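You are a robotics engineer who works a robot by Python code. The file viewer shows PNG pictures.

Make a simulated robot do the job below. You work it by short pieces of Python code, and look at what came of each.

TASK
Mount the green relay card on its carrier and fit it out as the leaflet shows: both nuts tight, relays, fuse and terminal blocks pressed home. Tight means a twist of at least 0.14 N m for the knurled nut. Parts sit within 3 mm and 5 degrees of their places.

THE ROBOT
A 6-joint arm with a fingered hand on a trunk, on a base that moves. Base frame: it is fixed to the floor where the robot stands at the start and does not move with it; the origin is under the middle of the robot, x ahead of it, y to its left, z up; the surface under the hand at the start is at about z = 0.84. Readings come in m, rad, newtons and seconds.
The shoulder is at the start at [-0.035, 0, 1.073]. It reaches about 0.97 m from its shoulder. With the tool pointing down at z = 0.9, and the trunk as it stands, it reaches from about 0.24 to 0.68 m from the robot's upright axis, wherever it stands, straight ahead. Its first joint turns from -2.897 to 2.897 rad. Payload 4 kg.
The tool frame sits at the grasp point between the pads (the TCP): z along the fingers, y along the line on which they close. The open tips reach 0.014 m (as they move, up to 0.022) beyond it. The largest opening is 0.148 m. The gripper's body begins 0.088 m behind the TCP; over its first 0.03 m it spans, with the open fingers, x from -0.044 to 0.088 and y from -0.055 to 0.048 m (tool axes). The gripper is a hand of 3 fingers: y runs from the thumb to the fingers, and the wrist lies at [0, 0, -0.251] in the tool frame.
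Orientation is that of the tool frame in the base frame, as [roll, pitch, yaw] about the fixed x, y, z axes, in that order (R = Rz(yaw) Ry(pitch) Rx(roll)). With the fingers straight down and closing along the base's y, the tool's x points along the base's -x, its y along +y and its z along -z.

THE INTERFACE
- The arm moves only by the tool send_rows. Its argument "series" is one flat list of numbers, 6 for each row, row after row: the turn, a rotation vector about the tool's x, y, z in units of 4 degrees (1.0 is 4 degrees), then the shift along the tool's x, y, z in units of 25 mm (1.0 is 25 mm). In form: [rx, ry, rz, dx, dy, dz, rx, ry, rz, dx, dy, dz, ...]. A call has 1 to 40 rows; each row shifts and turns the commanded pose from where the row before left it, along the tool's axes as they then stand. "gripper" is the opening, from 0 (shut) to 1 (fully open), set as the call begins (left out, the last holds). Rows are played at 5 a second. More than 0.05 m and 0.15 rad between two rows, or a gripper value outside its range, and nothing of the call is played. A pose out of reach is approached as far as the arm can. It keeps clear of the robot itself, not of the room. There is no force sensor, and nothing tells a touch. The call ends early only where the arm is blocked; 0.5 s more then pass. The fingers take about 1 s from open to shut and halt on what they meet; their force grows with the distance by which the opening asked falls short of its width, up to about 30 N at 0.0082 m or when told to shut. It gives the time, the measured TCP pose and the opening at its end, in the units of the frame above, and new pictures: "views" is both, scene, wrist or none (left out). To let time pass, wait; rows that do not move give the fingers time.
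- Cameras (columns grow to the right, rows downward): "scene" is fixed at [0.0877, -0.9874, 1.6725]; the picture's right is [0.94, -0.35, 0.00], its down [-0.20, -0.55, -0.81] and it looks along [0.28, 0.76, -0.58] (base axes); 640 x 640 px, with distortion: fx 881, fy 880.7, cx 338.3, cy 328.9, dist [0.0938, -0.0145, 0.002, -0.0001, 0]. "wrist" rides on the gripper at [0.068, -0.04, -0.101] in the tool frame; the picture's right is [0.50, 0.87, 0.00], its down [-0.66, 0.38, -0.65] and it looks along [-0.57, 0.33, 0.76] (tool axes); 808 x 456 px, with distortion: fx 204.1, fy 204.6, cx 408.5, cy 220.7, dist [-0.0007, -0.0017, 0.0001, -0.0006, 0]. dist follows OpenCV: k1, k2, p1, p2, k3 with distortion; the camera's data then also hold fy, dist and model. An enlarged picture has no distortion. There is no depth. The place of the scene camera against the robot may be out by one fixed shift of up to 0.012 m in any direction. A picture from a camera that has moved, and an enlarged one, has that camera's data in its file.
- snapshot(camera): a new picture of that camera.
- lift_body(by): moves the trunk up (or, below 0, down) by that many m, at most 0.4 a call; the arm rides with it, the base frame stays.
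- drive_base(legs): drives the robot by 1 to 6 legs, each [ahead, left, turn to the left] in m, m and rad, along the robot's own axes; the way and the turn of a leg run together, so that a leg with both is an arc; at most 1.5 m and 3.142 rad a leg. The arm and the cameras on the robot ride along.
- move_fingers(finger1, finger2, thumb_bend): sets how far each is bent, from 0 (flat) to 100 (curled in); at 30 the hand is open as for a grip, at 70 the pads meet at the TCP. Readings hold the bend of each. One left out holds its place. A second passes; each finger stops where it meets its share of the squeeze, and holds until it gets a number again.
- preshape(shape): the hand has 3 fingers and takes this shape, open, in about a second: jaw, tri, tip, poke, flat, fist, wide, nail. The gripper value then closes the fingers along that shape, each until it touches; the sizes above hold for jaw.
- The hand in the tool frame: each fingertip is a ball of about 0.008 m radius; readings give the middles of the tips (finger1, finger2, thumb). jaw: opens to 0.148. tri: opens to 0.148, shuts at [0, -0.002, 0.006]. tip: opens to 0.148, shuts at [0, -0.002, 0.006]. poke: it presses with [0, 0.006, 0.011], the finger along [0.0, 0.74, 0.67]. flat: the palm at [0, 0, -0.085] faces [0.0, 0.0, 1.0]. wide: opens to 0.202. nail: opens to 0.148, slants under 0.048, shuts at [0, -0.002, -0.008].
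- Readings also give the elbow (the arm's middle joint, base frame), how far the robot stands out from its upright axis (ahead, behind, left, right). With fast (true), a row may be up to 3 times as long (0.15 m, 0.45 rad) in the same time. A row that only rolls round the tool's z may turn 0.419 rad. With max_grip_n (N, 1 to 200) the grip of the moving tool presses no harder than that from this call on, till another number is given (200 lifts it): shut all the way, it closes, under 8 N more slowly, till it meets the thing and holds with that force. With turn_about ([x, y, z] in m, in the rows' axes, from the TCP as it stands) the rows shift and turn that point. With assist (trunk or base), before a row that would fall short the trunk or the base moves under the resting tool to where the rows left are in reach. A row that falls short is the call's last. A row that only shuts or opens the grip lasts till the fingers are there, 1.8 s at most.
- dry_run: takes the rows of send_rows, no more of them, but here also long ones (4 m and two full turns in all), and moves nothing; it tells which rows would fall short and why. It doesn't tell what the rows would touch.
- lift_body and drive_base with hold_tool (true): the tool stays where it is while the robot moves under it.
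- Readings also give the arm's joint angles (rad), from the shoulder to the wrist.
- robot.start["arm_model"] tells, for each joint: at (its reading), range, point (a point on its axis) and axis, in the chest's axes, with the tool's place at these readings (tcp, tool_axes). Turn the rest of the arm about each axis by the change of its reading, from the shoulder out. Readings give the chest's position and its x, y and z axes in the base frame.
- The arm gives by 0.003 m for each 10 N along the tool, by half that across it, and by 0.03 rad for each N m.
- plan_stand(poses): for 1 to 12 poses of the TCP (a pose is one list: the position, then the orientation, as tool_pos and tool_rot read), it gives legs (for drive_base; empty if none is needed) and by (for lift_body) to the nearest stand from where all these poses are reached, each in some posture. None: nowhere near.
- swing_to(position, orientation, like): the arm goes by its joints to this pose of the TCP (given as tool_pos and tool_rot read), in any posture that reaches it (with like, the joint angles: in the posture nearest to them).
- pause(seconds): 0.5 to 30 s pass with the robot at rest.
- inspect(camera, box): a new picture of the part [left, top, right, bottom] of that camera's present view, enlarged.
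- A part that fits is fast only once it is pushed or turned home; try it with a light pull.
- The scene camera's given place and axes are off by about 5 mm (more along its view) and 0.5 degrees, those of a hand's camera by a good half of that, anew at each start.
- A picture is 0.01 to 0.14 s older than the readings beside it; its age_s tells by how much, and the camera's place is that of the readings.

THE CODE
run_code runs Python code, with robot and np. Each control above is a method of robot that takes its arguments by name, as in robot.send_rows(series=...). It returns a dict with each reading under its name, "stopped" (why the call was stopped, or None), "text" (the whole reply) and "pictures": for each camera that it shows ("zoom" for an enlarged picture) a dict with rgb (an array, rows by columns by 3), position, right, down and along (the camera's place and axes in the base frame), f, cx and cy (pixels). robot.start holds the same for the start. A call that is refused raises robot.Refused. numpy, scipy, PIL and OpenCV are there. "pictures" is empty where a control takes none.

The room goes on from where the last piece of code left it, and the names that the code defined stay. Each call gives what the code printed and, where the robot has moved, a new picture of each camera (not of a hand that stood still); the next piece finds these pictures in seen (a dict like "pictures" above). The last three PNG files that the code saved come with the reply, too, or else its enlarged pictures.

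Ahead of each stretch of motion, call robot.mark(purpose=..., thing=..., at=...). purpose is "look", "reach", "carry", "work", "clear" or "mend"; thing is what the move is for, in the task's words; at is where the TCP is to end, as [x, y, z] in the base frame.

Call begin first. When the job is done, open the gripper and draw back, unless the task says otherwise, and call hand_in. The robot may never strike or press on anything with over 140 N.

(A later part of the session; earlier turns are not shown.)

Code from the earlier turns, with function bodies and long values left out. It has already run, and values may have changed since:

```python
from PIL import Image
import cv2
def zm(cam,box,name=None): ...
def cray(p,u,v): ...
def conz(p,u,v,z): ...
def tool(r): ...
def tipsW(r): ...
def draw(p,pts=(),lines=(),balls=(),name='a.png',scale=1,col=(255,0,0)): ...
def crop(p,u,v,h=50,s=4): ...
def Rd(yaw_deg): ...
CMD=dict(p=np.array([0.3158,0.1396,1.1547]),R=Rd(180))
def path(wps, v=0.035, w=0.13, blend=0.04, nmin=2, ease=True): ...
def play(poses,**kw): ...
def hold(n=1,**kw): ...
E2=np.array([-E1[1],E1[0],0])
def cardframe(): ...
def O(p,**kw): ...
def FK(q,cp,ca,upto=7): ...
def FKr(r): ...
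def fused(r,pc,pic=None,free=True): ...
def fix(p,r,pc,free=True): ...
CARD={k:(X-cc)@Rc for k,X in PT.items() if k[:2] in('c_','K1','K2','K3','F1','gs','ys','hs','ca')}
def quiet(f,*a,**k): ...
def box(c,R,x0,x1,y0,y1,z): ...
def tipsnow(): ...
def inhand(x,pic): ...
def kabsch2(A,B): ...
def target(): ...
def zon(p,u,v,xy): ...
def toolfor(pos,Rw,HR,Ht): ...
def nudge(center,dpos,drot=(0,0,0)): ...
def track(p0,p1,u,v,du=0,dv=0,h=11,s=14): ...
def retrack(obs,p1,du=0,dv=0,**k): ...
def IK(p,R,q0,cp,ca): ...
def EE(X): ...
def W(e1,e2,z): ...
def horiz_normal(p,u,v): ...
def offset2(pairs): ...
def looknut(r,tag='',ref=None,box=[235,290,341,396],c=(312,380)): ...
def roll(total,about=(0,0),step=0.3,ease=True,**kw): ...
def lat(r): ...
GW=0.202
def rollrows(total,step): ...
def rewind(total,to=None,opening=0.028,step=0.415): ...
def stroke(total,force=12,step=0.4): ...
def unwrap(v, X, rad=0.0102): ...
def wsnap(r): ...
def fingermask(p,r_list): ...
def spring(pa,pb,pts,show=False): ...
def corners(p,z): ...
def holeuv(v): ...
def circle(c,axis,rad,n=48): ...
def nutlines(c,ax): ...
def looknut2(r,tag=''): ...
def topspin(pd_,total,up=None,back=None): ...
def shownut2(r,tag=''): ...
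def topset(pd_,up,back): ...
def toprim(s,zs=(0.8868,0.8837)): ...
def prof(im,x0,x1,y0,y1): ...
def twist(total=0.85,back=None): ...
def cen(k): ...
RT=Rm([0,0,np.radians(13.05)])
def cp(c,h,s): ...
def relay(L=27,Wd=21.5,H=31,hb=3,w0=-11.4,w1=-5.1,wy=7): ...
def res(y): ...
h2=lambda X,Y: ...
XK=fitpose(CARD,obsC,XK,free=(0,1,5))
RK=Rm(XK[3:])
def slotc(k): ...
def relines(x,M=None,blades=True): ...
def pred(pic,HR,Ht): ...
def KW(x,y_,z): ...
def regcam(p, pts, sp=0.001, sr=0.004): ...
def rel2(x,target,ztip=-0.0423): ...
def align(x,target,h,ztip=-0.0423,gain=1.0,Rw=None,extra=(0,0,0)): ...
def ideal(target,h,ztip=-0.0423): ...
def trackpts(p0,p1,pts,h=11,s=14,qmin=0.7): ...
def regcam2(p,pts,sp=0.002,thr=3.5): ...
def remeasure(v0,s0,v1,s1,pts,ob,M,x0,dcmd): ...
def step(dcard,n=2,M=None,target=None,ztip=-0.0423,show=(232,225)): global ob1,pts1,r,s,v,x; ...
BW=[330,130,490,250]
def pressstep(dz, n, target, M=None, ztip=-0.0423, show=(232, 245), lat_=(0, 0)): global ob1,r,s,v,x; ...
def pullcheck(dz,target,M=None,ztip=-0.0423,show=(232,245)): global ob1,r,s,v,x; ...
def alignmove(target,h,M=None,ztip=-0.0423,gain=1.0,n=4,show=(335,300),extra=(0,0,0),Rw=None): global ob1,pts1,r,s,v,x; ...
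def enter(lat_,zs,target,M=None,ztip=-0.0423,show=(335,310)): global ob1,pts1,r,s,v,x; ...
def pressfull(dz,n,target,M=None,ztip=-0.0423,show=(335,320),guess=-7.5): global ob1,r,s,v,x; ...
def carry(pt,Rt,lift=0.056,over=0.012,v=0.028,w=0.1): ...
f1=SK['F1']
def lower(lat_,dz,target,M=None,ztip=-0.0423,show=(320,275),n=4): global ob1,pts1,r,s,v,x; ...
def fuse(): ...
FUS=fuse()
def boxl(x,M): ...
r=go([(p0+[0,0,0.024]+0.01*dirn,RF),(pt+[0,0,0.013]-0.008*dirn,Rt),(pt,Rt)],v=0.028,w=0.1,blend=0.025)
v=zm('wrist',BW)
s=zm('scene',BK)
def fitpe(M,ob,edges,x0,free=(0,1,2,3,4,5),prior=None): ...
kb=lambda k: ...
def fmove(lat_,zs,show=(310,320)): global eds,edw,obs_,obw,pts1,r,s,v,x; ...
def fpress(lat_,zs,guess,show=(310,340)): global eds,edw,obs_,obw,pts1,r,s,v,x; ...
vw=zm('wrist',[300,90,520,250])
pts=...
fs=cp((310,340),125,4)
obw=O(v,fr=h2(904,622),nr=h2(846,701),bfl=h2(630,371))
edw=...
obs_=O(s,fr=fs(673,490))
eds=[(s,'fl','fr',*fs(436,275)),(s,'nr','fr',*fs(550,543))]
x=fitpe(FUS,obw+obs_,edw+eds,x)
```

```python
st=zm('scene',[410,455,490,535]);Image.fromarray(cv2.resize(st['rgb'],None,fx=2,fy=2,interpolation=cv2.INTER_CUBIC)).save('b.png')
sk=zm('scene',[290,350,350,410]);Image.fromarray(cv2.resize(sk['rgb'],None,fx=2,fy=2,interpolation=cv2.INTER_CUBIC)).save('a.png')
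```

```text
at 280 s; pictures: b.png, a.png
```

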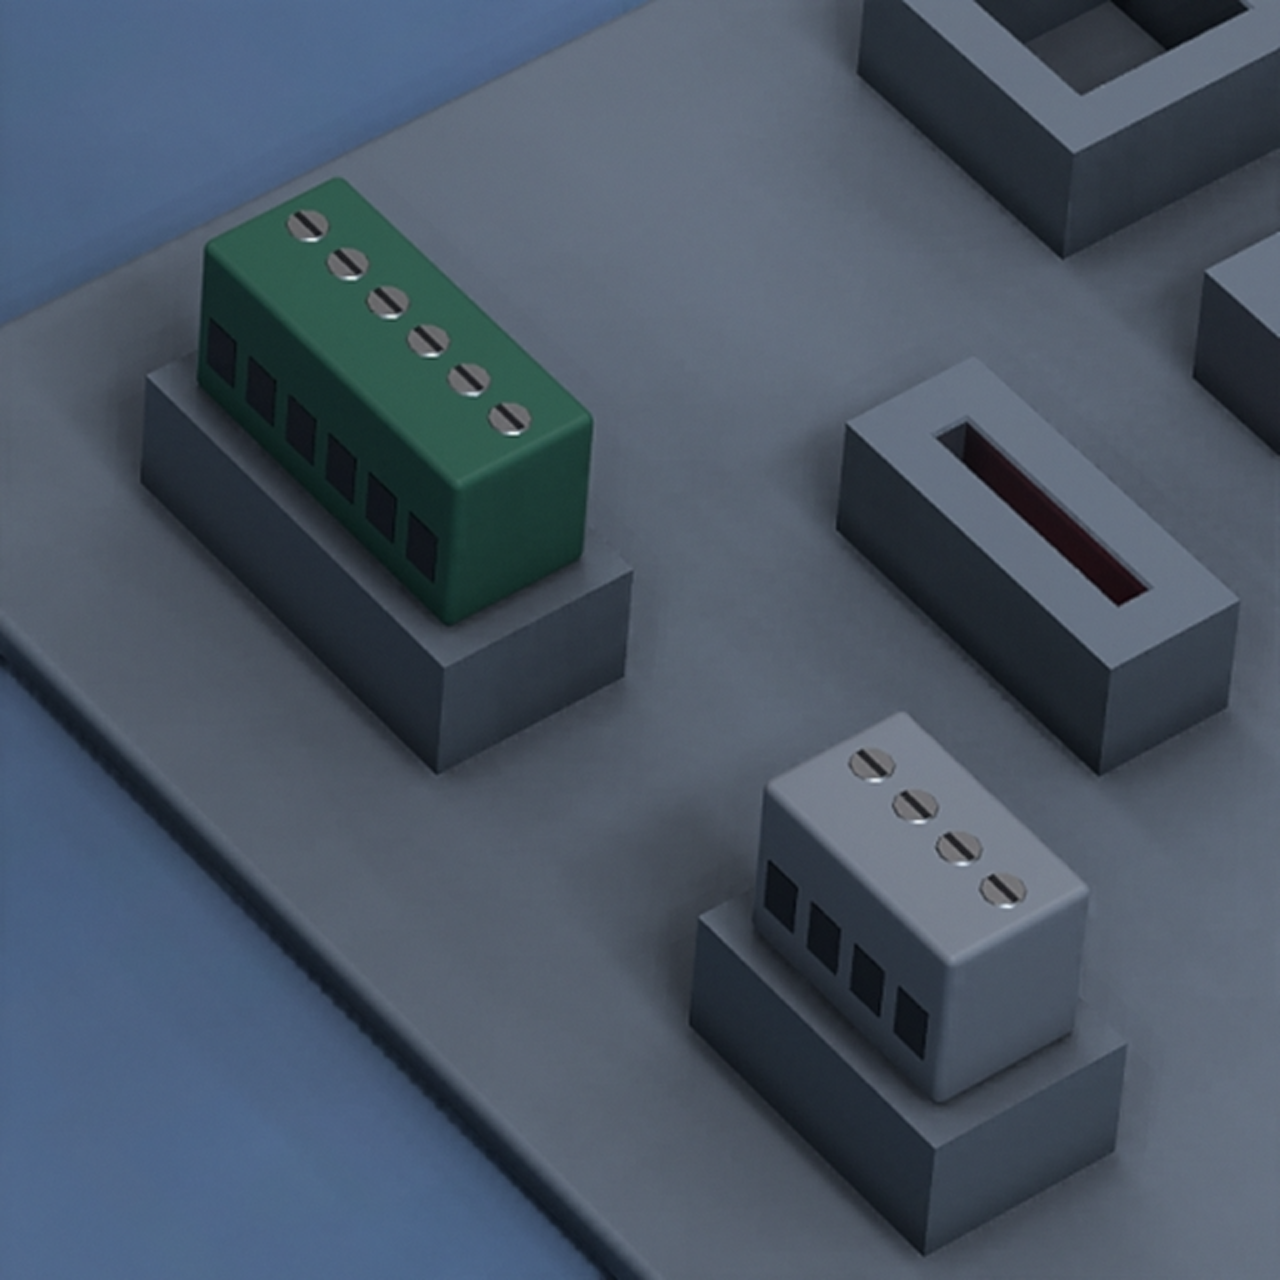

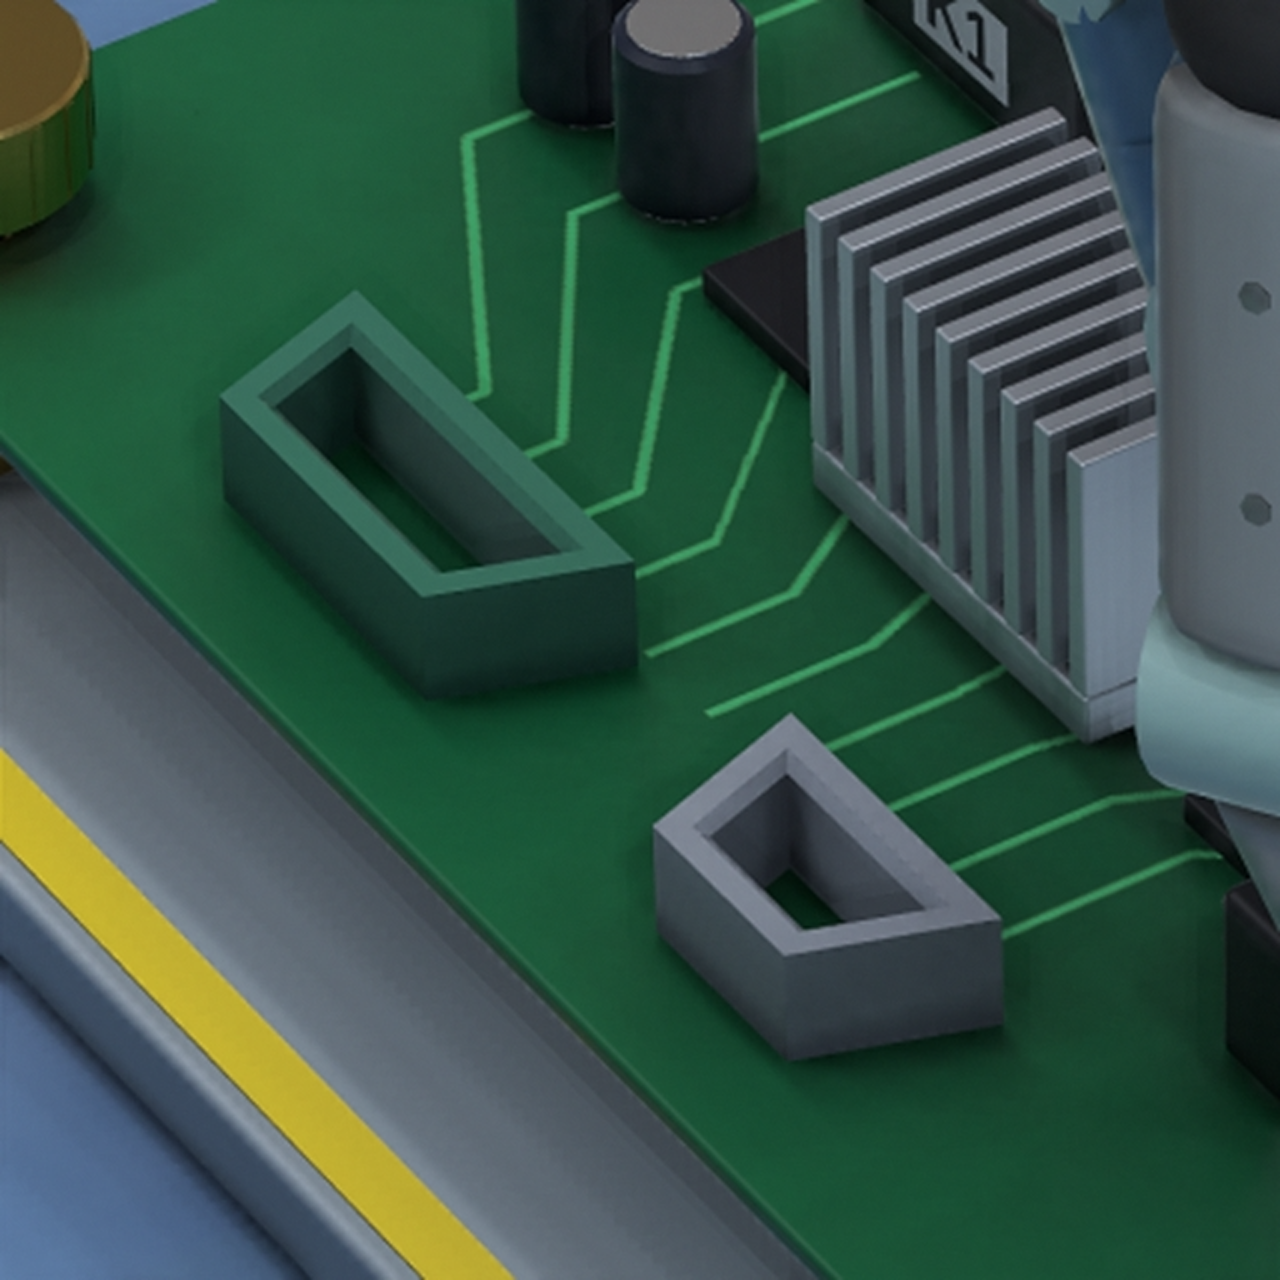

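```python
ZT=0.8728
gc={'nl':(203,243),'fl':(339,174),'fr':(596,415),'nr':(456,488)};yc={'nl':(762,784),'fl':(903,708),'fr':(1092,887),'nr':(947,968)}
TC={}
for nm,C,scr,bots,wins in (('g',gc,[(307,224),(347.5,262.5),(387.5,301),(428,340),(468.5,378.5),(509,417)],{'nl':(196,384),'nr':(447,629),'fr':(584,556)},[(222,353),(422,546)]),
              ('y',yc,[(871.5,763.5),(915,805),(958.5,847),(1003,889)],{'nl':(751,926),'nr':(937,1108),'fr':(1073,1034)},[(781,897),(911,1022)])):
    P={k:conz(st,*h2(*uv),ZT) for k,uv in C.items()};c=np.mean(list(P.values()),0);TC[nm]=c
    print(nm,c,EE(c),{k:(RT.T@(X-c)*1000).round(2).tolist() for k,X in P.items()})
    print('  screws',[(RT.T@(conz(st,*h2(*uv),ZT+0.0004)-c)*1000).round(2).tolist() for uv in scr])
    print('  bottom z',[round(zon(st,*h2(*uv),P[k]),4) for k,uv in bots.items()])
    for uv in wins:
        o,d=cray(st,*h2(*uv));o=RT.T@(o-c);d=RT.T@d;t=(-0.0069-o[0])/d[0];print('  win',((o+t*d)*1000).round(2))
for k,uv in dict(nl=(146,377),nr=(443,667),fr=(633,571)).items(): print('gnest',k,(RT.T@(conz(st,*h2(*uv),0.8572)-TC['g'])*1000).round(2))
for k,uv in dict(nl=(699,916),nr=(934,1147),fr=(1128,1044)).items(): print('ynest',k,(RT.T@(conz(st,*h2(*uv),0.8572)-TC['y'])*1000).round(2))
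SO={'g':dict(nl=((219,396),(223,497)),nr=((424,596),(427,699)),fr=((635,562),(638,667)),fl=((357,289),None)),
    'y':dict(nl=((653,827),(657,931)),nr=((789,956),(791,1061)),fr=((1001,919),(1002,1025)),fl=((792,711),None))}
SP={}
for nm in SO:
    zs=[]
    for k,(t,b) in SO[nm].items():
        if b: B=conz(sk,*h2(*b),XK[2]);zs.append(zon(sk,*h2(*t),B));print(nm,k,'foot',(RK.T@(B-XK[:3])*1000).round(2),round(zs[-1]-XK[2],4))
    zt=np.mean(zs);SP[nm]={k:conz(sk,*h2(*t),zt) for k,(t,b) in SO[nm].items()}
    print({k:(RK.T@(X-XK[:3])*1000).round(2).tolist() for k,X in SP[nm].items()})
for nm,C in (('g',[(258,398),(439,573),(596,548),(352,322)]),('y',[(692,829),(804,931),(963,905),(788,747)])):
    print(nm,'mouth',[(RK.T@(conz(sk,*h2(*uv),SP[nm]['nl'][2])-XK[:3])*1000).round(2).tolist() for uv in C])
```

```text
g [ 0.4703 -0.2722  0.8728] [ 0.3967 -0.3714  0.8728] {'nl': [-6.82, 15.99, 0.0], 'fl': [6.83, 16.05, 0.0], 'fr': [6.95, -15.99, 0.0], 'nr': [-6.96, -16.04, 0.0]}
  screws [[1.01, 12.76, 0.4], [1.01, 7.61, 0.4], [0.98, 2.52, 0.4], [0.95, -2.61, 0.4], [0.95, -7.66, 0.4], [0.95, -12.68, 0.4]]
  bottom z [np.float64(0.8572), np.float64(0.8573), np.float64(0.8573)]
  win [-6.9  12.78 -9.43]
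  win [ -6.9  -12.55  -9.37]
y [ 0.4845 -0.3347  0.8728] [ 0.3965 -0.4354  0.8728] {'nl': [-6.82, 10.95, 0.0], 'fl': [7.03, 10.99, 0.0], 'fr': [7.01, -10.9, 0.0], 'nr': [-7.22, -11.03, 0.0]}
  screws [[1.11, 7.66, 0.4], [1.11, 2.58, 0.4], [1.07, -2.5, 0.4], [1.09, -7.6, 0.4]]
  bottom z [np.float64(0.8573), np.float64(0.8576), np.float64(0.8567)]
  win [-6.9   7.64 -9.31]
  win [-6.9  -7.55 -9.23]
gnest nl [ -9.54  18.77 -15.6 ]
gnest nr [ -9.56 -19.03 -15.6 ]
gnest fr [  9.15 -19.33 -15.6 ]
ynest nl [ -9.24  13.89 -15.6 ]
ynest nr [ -9.36 -13.84 -15.6 ]
ynest fr [  9.37 -14.18 -15.6 ]
g nl foot [-51.    41.27   0.  ] 0.0088
g nr foot [-50.83  14.95   0.  ] 0.0089
g fr foot [-37.24   9.94   0.  ] 0.009
{'nl': [-51.04, 41.09, 8.89], 'nr': [-50.78, 14.89, 8.89], 'fr': [-37.12, 10.1, 8.89], 'fl': [-37.11, 45.96, 8.89]}
y nl foot [-50.87 -14.22  -0.  ] 0.0089
y nr foot [-50.62 -30.36   0.  ] 0.0089
y fr foot [-37.14 -35.     0.  ] 0.009
{'nl': [-50.96, -14.26, 8.96], 'nr': [-50.59, -30.4, 8.96], 'fr': [-37.05, -34.94, 8.96], 'fl': [-36.88, -9.17, 8.96]}
g mouth [[-48.95, 39.43, 8.89], [-48.66, 16.43, 8.89], [-38.5, 12.83, 8.89], [-39.3, 43.02, 8.89]]
y mouth [[-48.94, -15.87, 8.96], [-48.42, -28.8, 8.96], [-38.34, -32.36, 8.96], [-39.12, -12.21, 8.96]]
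at 280 s; pictures: none, as the robot has not moved
```

```python
def term(n):
    Ly=(n*5.08+1.6)/2;M={}
    for k,(a,b) in dict(nl=(-1,1),nr=(-1,-1),fr=(1,-1),fl=(1,1)).items():
        M[k]=np.array([a*6.95,b*Ly,0]);M['b'+k]=np.array([a*6.95,b*Ly,-15.55])
    for i in range(n):
        yy=((n-1)/2-i)*5.08;M['s%d'%(i+1)]=np.array([1.02,yy,0.4]);M['w%d'%(i+1)]=np.array([-6.95,yy,-9.35])
    return {k:v_/1000 for k,v_ in M.items()}
TG,TY=term(6),term(4)
sg_=KW(-44.0,28.0,8.9);sy_=KW(-43.9,-22.2,8.9)
RTm=Rd(193.05)
pgg=TC['g']+0.0163*E2+[0,0,-0.0003]
robot.mark(purpose='clear',thing='red fuse',at=list(CMD['p']+[0,0,0.045]))
R0=CMD['R'].copy();p0=CMD['p']+[0,0,0.0088]
r=play([(p0-[0,0,0.003],R0),(p0,R0)])
r=play([(p0,R0)]*2+[(p0+[0,0,0.006],R0)],gripper=0.048/GW)
robot.mark(purpose='reach',thing='green terminal block',at=list(pgg))
B2=np.array([-0.0010,-0.0008,-0.0020]);tgt=pgg-B2
wps=[(p0+[0,0,0.036],R0),(p0+[0,-0.02,0.044],Rd(40)),(tgt+[0,0,0.05]+0.01*E2,Rd(180)),(tgt+[0,0,0.024],RTm)]
ps=path(wps,v=0.033,w=0.146,ease=True,blend=0.02)
ps+=[(tgt+[0,0,z],RTm) for z in (0.015,0.007,0.002,0)]
r=play(ps,gripper=0.076/GW)
BT=[385,420,491,526]
xg=np.r_[TC['g'],0,0,np.radians(13.05)]
v=zm('wrist',BW);fix(v,r,CMD['p']);s=zm('scene',BT)
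draw(v,lines=boxl(xg,TG),name='a.png',scale=2);draw(s,lines=boxl(xg,TG),balls=[(t,0.008) for t in tipsW(r)],name='b.png')
print(EE(tool(r)[1]-pgg)*1000,np.array(r['fingertips'])*1000)
sk2=zm('scene',[300,320,410,430]);Image.fromarray(cv2.resize(sk2['rgb'],None,fx=2,fy=2,interpolation=cv2.INTER_CUBIC)).save('c.png')
```

```text
t 281.0 stopped None pos [ 0.44   -0.1102  0.9031] err mm [-0.2  0.3 -2.8] rot err mrad [ 3.9 -1.2 -4.9] grip 0.0194 bend [67.0, 67.0, 64.0]
  tips r [12.7 13.1 23. ] z [6.1 6.9 7.8] q [0.051, 0.044, 0.0, 2.388, 0.024, 0.539, 1.513]
t 283.0 stopped None pos [ 0.4393 -0.1116  0.91  ] err mm [-0.9 -1.1 -1.9] rot err mrad [ 2.  -1.6 -4.9] grip 0.0489 bend [57.0, 57.0, 57.0]
  tips r [32.3 33.  31.9] z [5.7 5.9 5.8] q [0.054, 0.031, 0.0, 2.382, 0.021, 0.559, 1.515]
t 289.2 stopped None pos [ 0.4666 -0.2566  0.873 ] err mm [-1.1 -1.1 -1.5] rot err mrad [ 2.5  0.6 -1.2] grip 0.0757 bend [50.0, 50.0, 50.0]
  tips r [46.3 46.  45.6] z [6.5 5.8 5.8] q [0.489, 0.202, 0.0, 2.304, 0.171, 0.492, -2.199]
[-0.1 -0.3  0.5] [[ 40.4  22.7   6.5]
 [-40.1  22.6   5.8]
 [  0.  -45.6   5.8]]
at 289 s; pictures: scene, wrist, a.png, b.png, c.png
```

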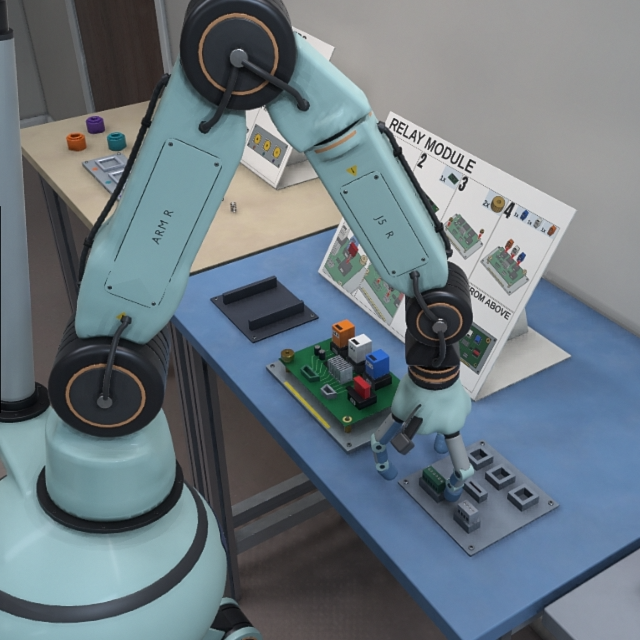

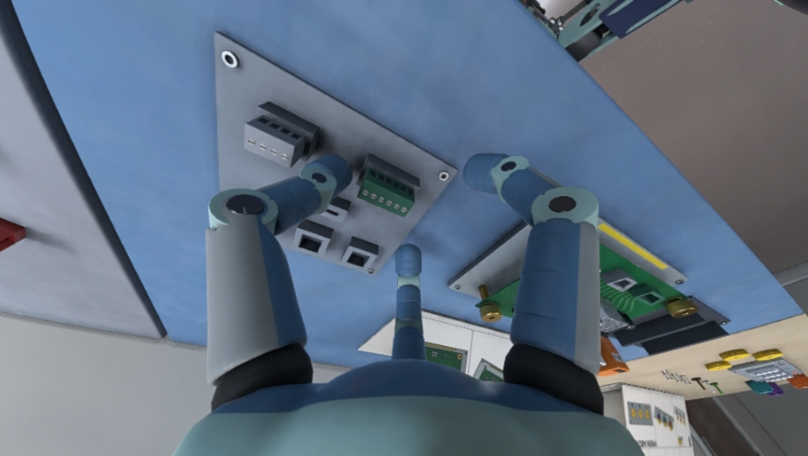

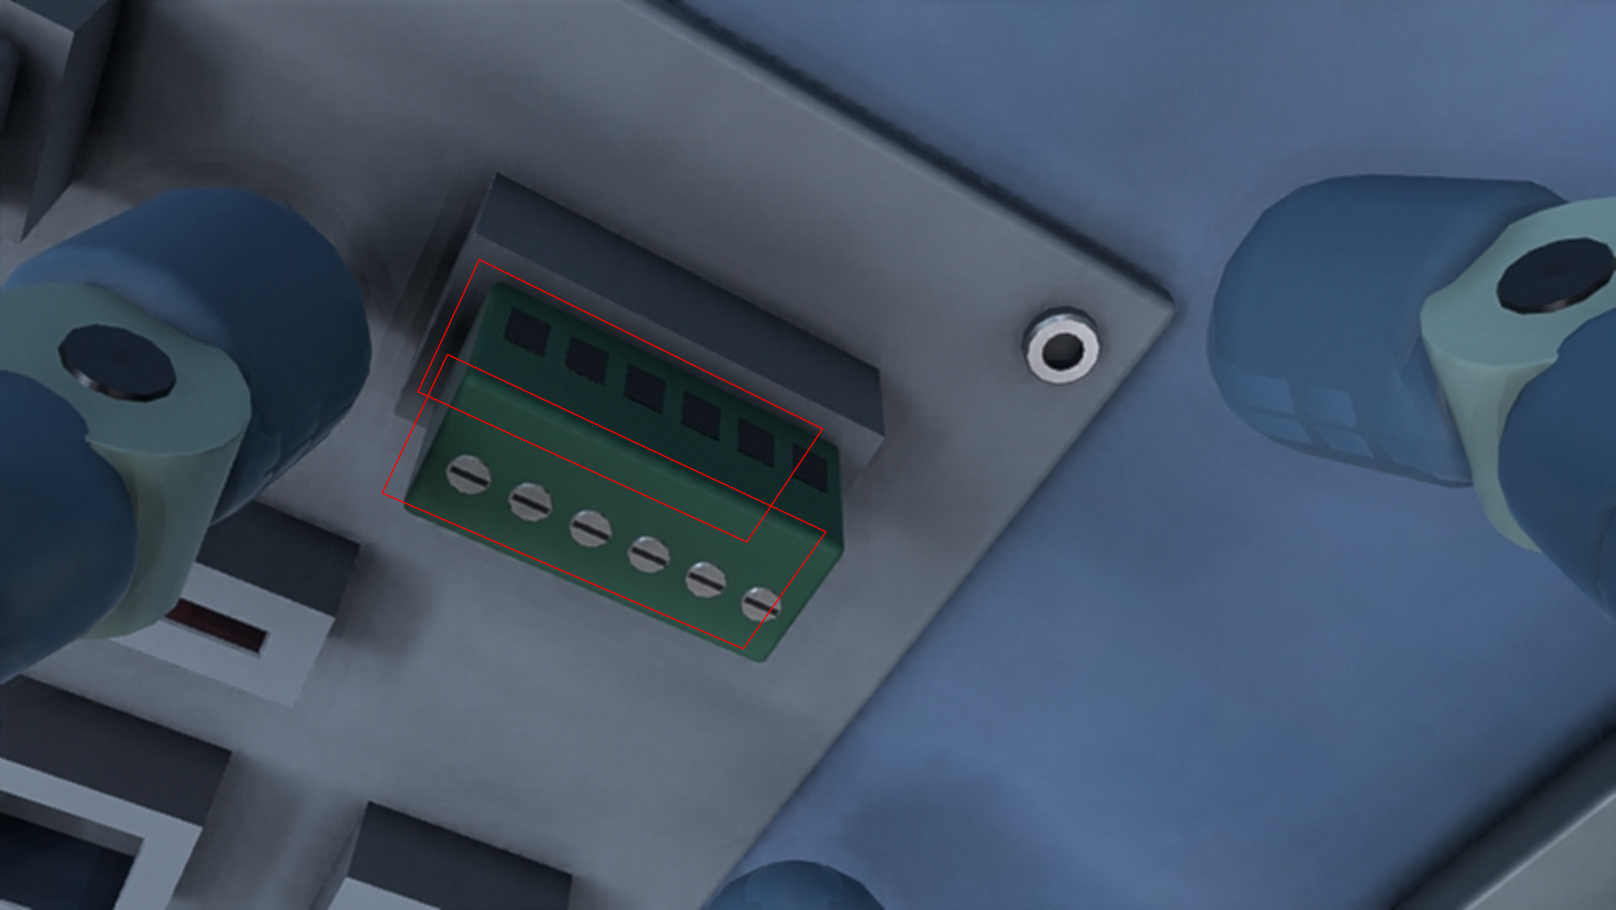

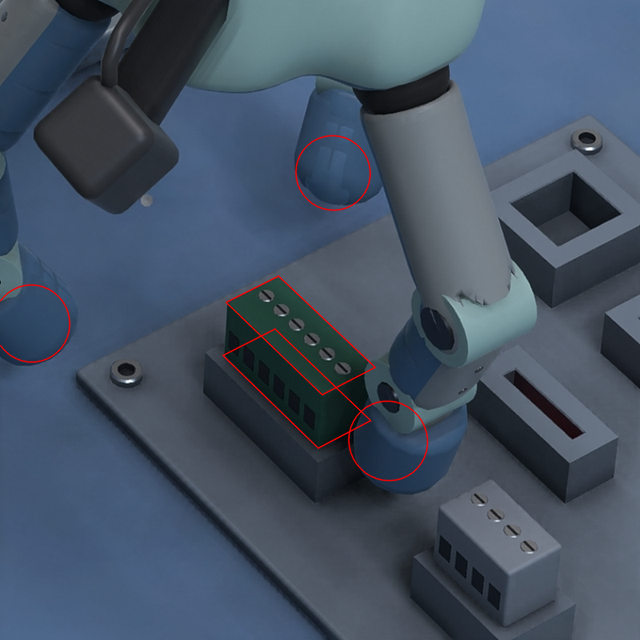

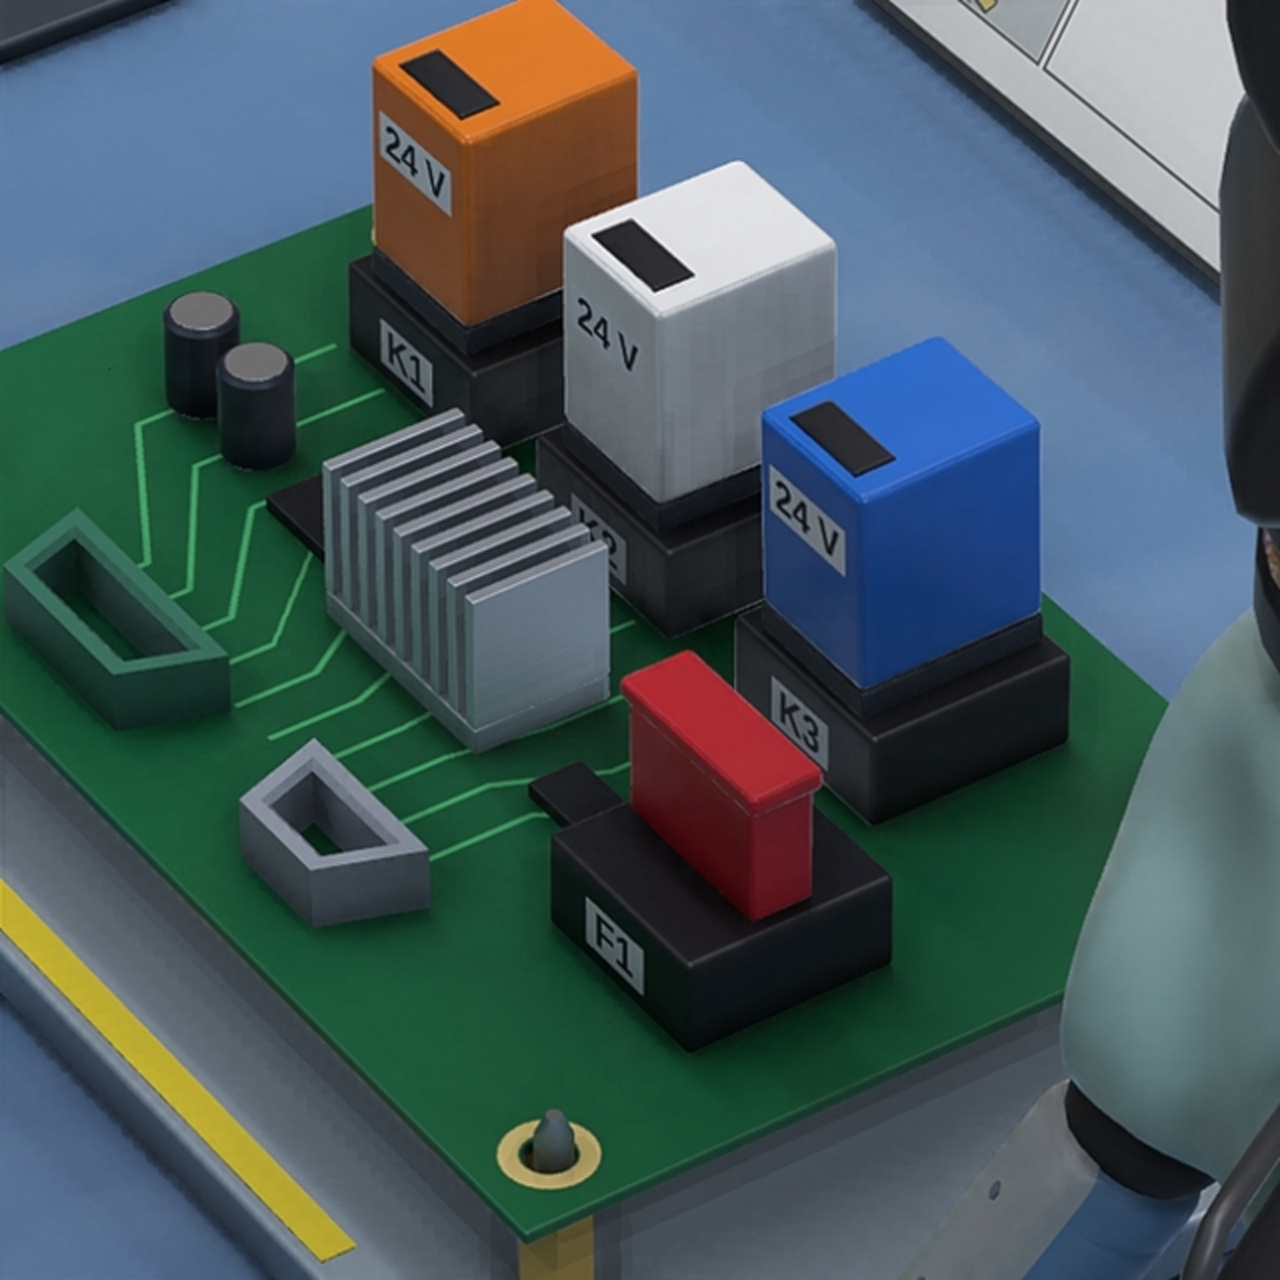

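```python
r=hold(1,gripper=0.0);r=hold(4);print(np.array(r['fingertips'])*1000,lat(r))
v=zm('wrist',BW);fix(v,r,CMD['p'],free=False);s=zm('scene',BT)
draw(v,lines=boxl(xg,TG),name='a.png',scale=2);draw(s,lines=boxl(xg,TG),name='b.png',scale=2)
```

```text
t 292.3 stopped None pos [ 0.467  -0.2567  0.8729] err mm [-0.7 -1.2 -1.6] rot err mrad [ 1.6  0.4 -1.2] grip 0.0337 bend [71.0, 70.0, 54.0]
  tips r [ 8.6  7.2 38.4] z [3.1 5.1 6.1] q [0.489, 0.202, 0.0, 2.302, 0.171, 0.492, -2.199]
t 293.3 stopped None pos [ 0.4669 -0.2567  0.8728] err mm [-0.8 -1.2 -1.7] rot err mrad [ 2.5  0.6 -1.2] grip 0.0335 bend [71.0, 71.0, 54.0]
  tips r [ 7.9  7.6 36.8] z [3.1 4.3 5.1] q [0.489, 0.202, 0.0, 2.304, 0.171, 0.492, -2.199]
[[  5.8   5.4   3.1]
 [ -6.1   4.6   4.3]
 [ -0.4 -36.8   5.1]] [ 1.8 -0.9 -0.4]
at 293 s; pictures: scene, wrist, a.png, b.png
```

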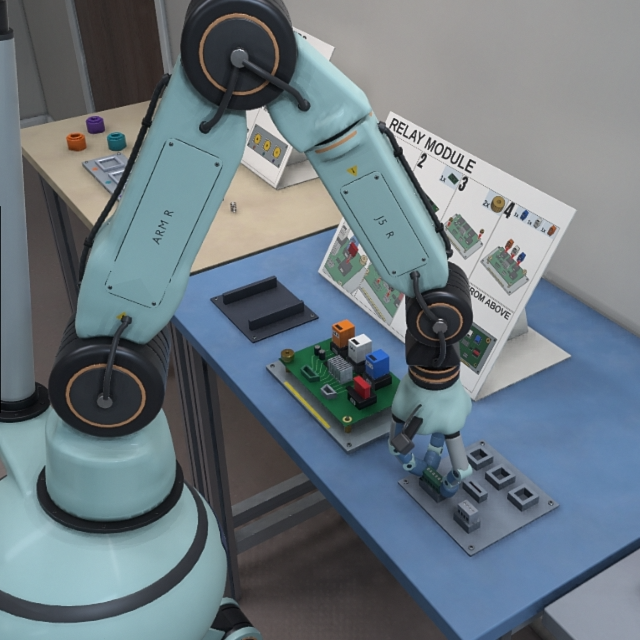

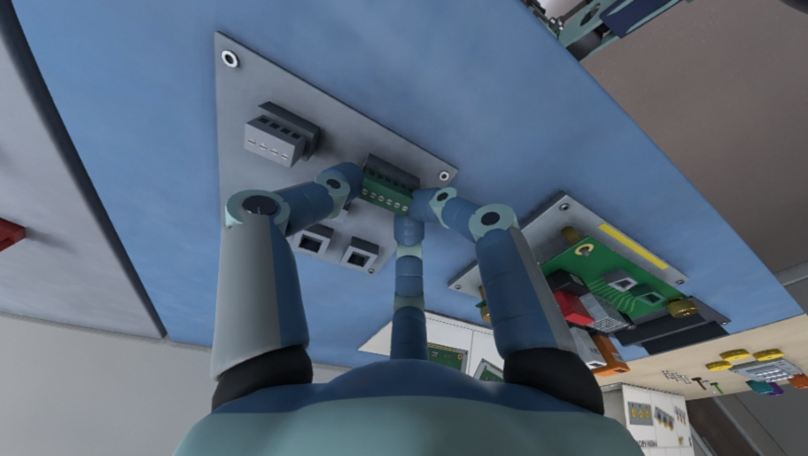

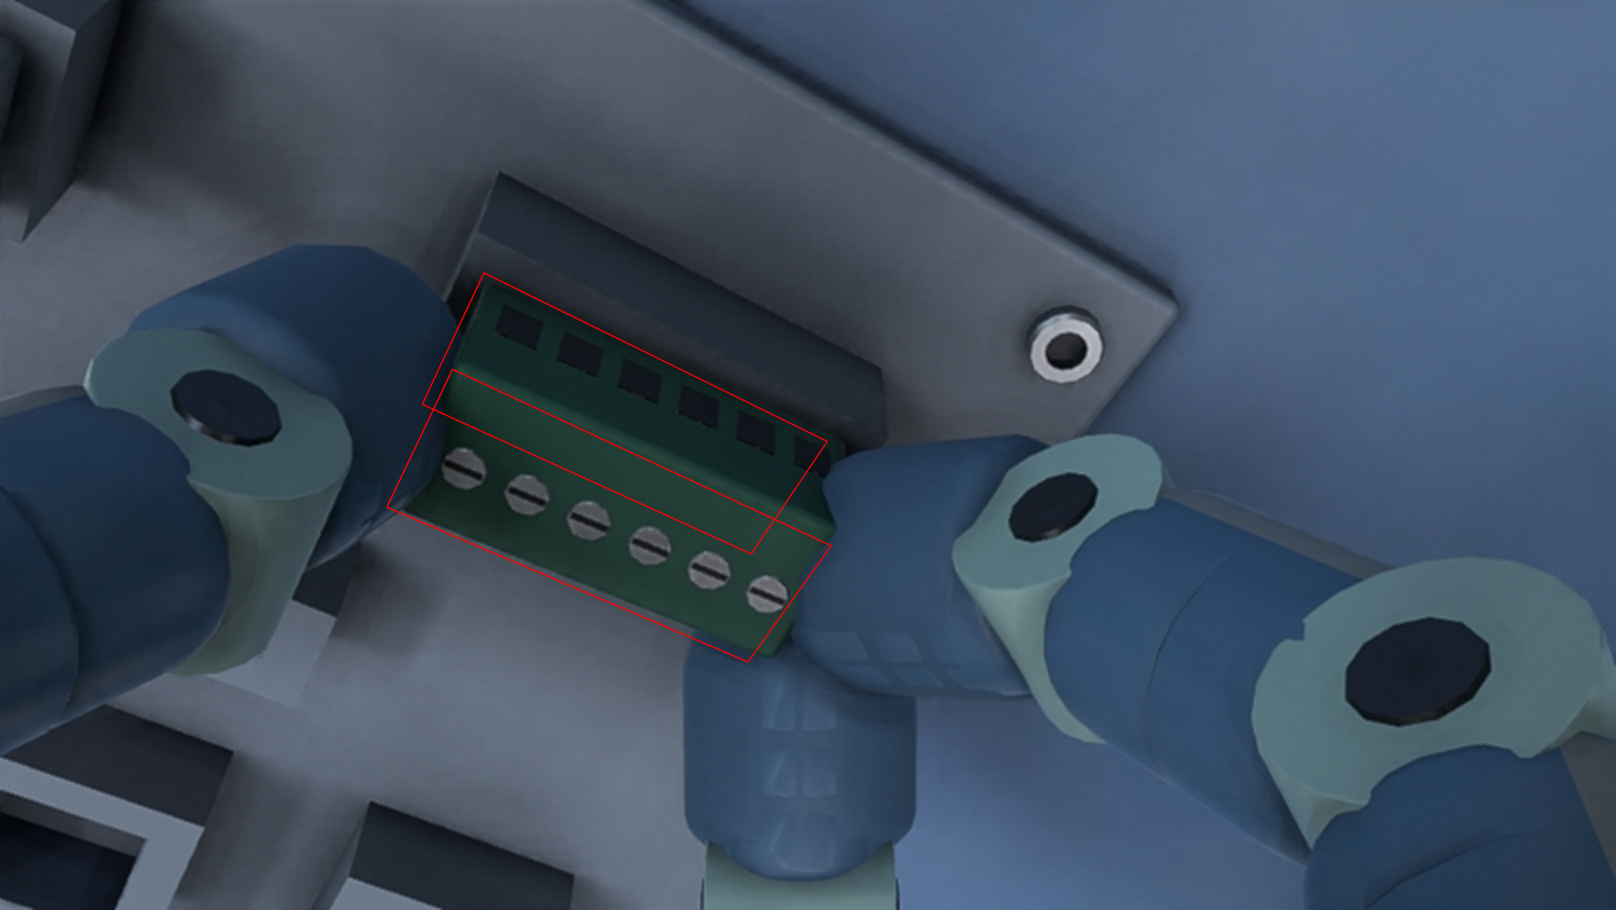

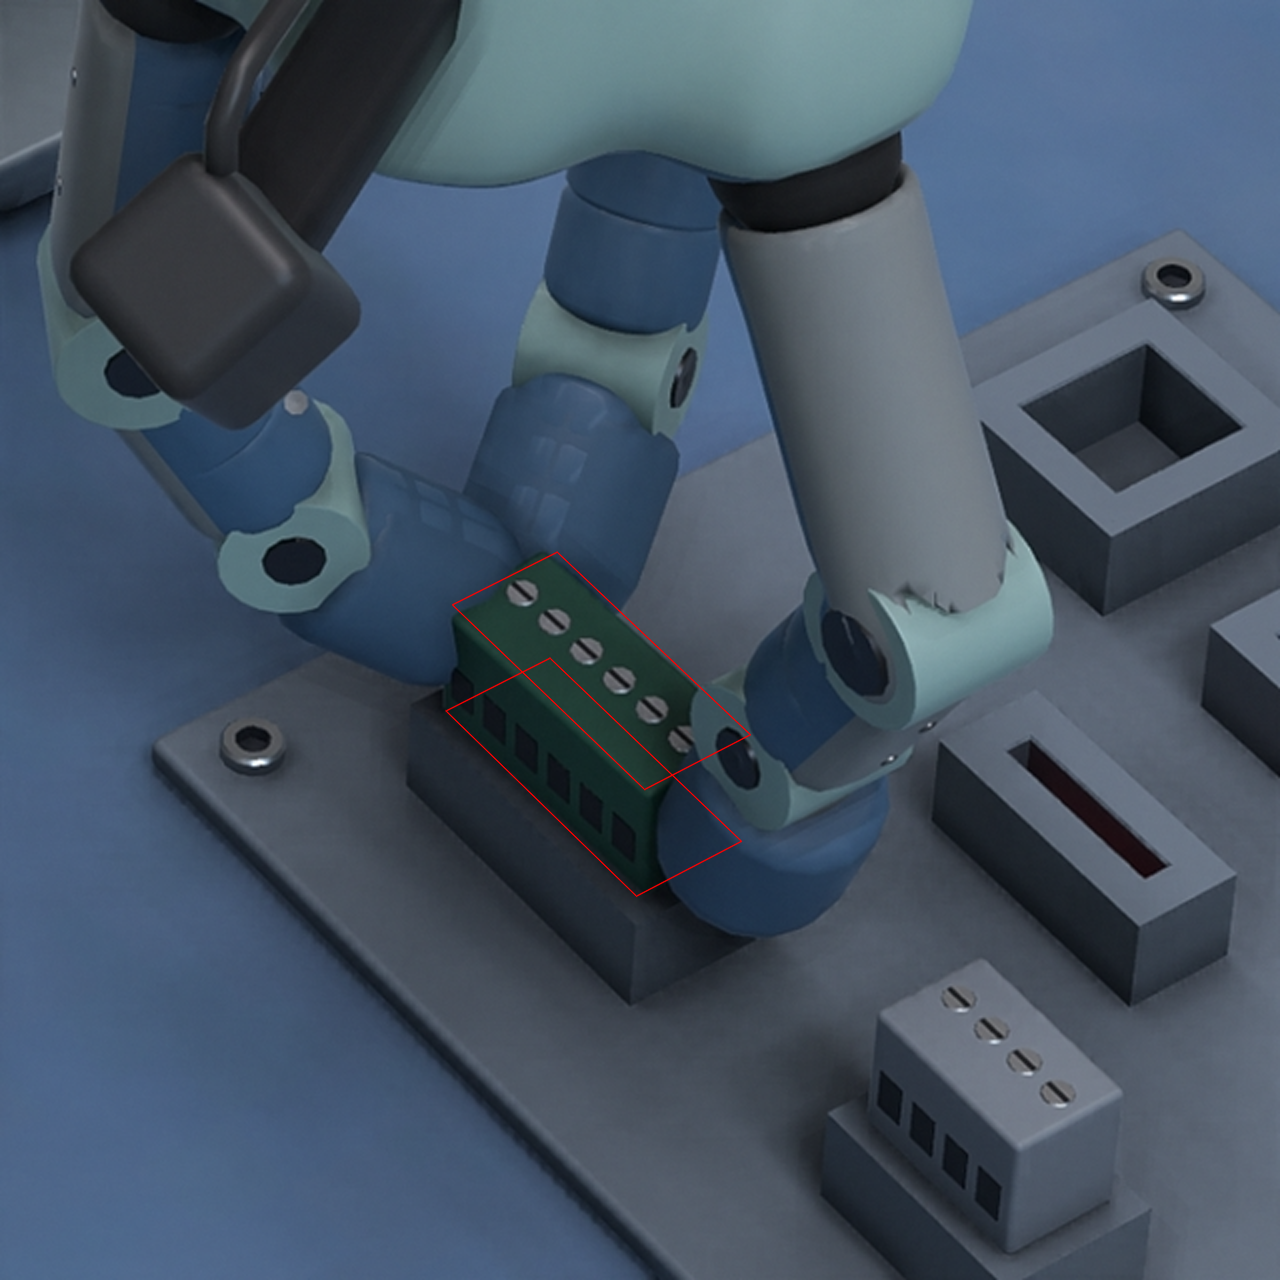

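```python
robot.mark(purpose='carry',thing='green terminal block',at=list(sg_+0.016*E2+[0,0,0.0155]))
p0=CMD['p'].copy()
r=play([(p0+[0,0,z],RTm) for z in (0.003,0.009,0.018,0.028,0.035)]);print(np.array(r['fingertips'])*1000)
v=zm('wrist',BW);fix(v,r,CMD['p'],free=True);s=zm('scene',BT)
br=lambda im,k=1.5:np.clip(im.astype(float)*k,0,255).astype(np.uint8)
Image.fromarray(br(cv2.resize(v['rgb'],None,fx=2,fy=2,interpolation=cv2.INTER_CUBIC))).save('a.png');Image.fromarray(br(crop(s,320,320,160,4))).save('b.png')
```

```text
t 294.6 stopped None pos [ 0.4662 -0.2564  0.9082] err mm [-1.5 -0.9 -1.3] rot err mrad [ 2.  -1.6 -1.2] grip 0.0335 bend [72.0, 71.0, 54.0]
  tips r [ 6.9  8.1 36.8] z [3.5 3.6 5.1] q [0.497, 0.113, 0.0, 2.286, 0.147, 0.593, -2.178]
[[  4.7   5.1   3.5]
 [ -7.    4.    3.6]
 [ -0.4 -36.8   5.1]]
at 295 s; pictures: scene, wrist, a.png, b.png
```

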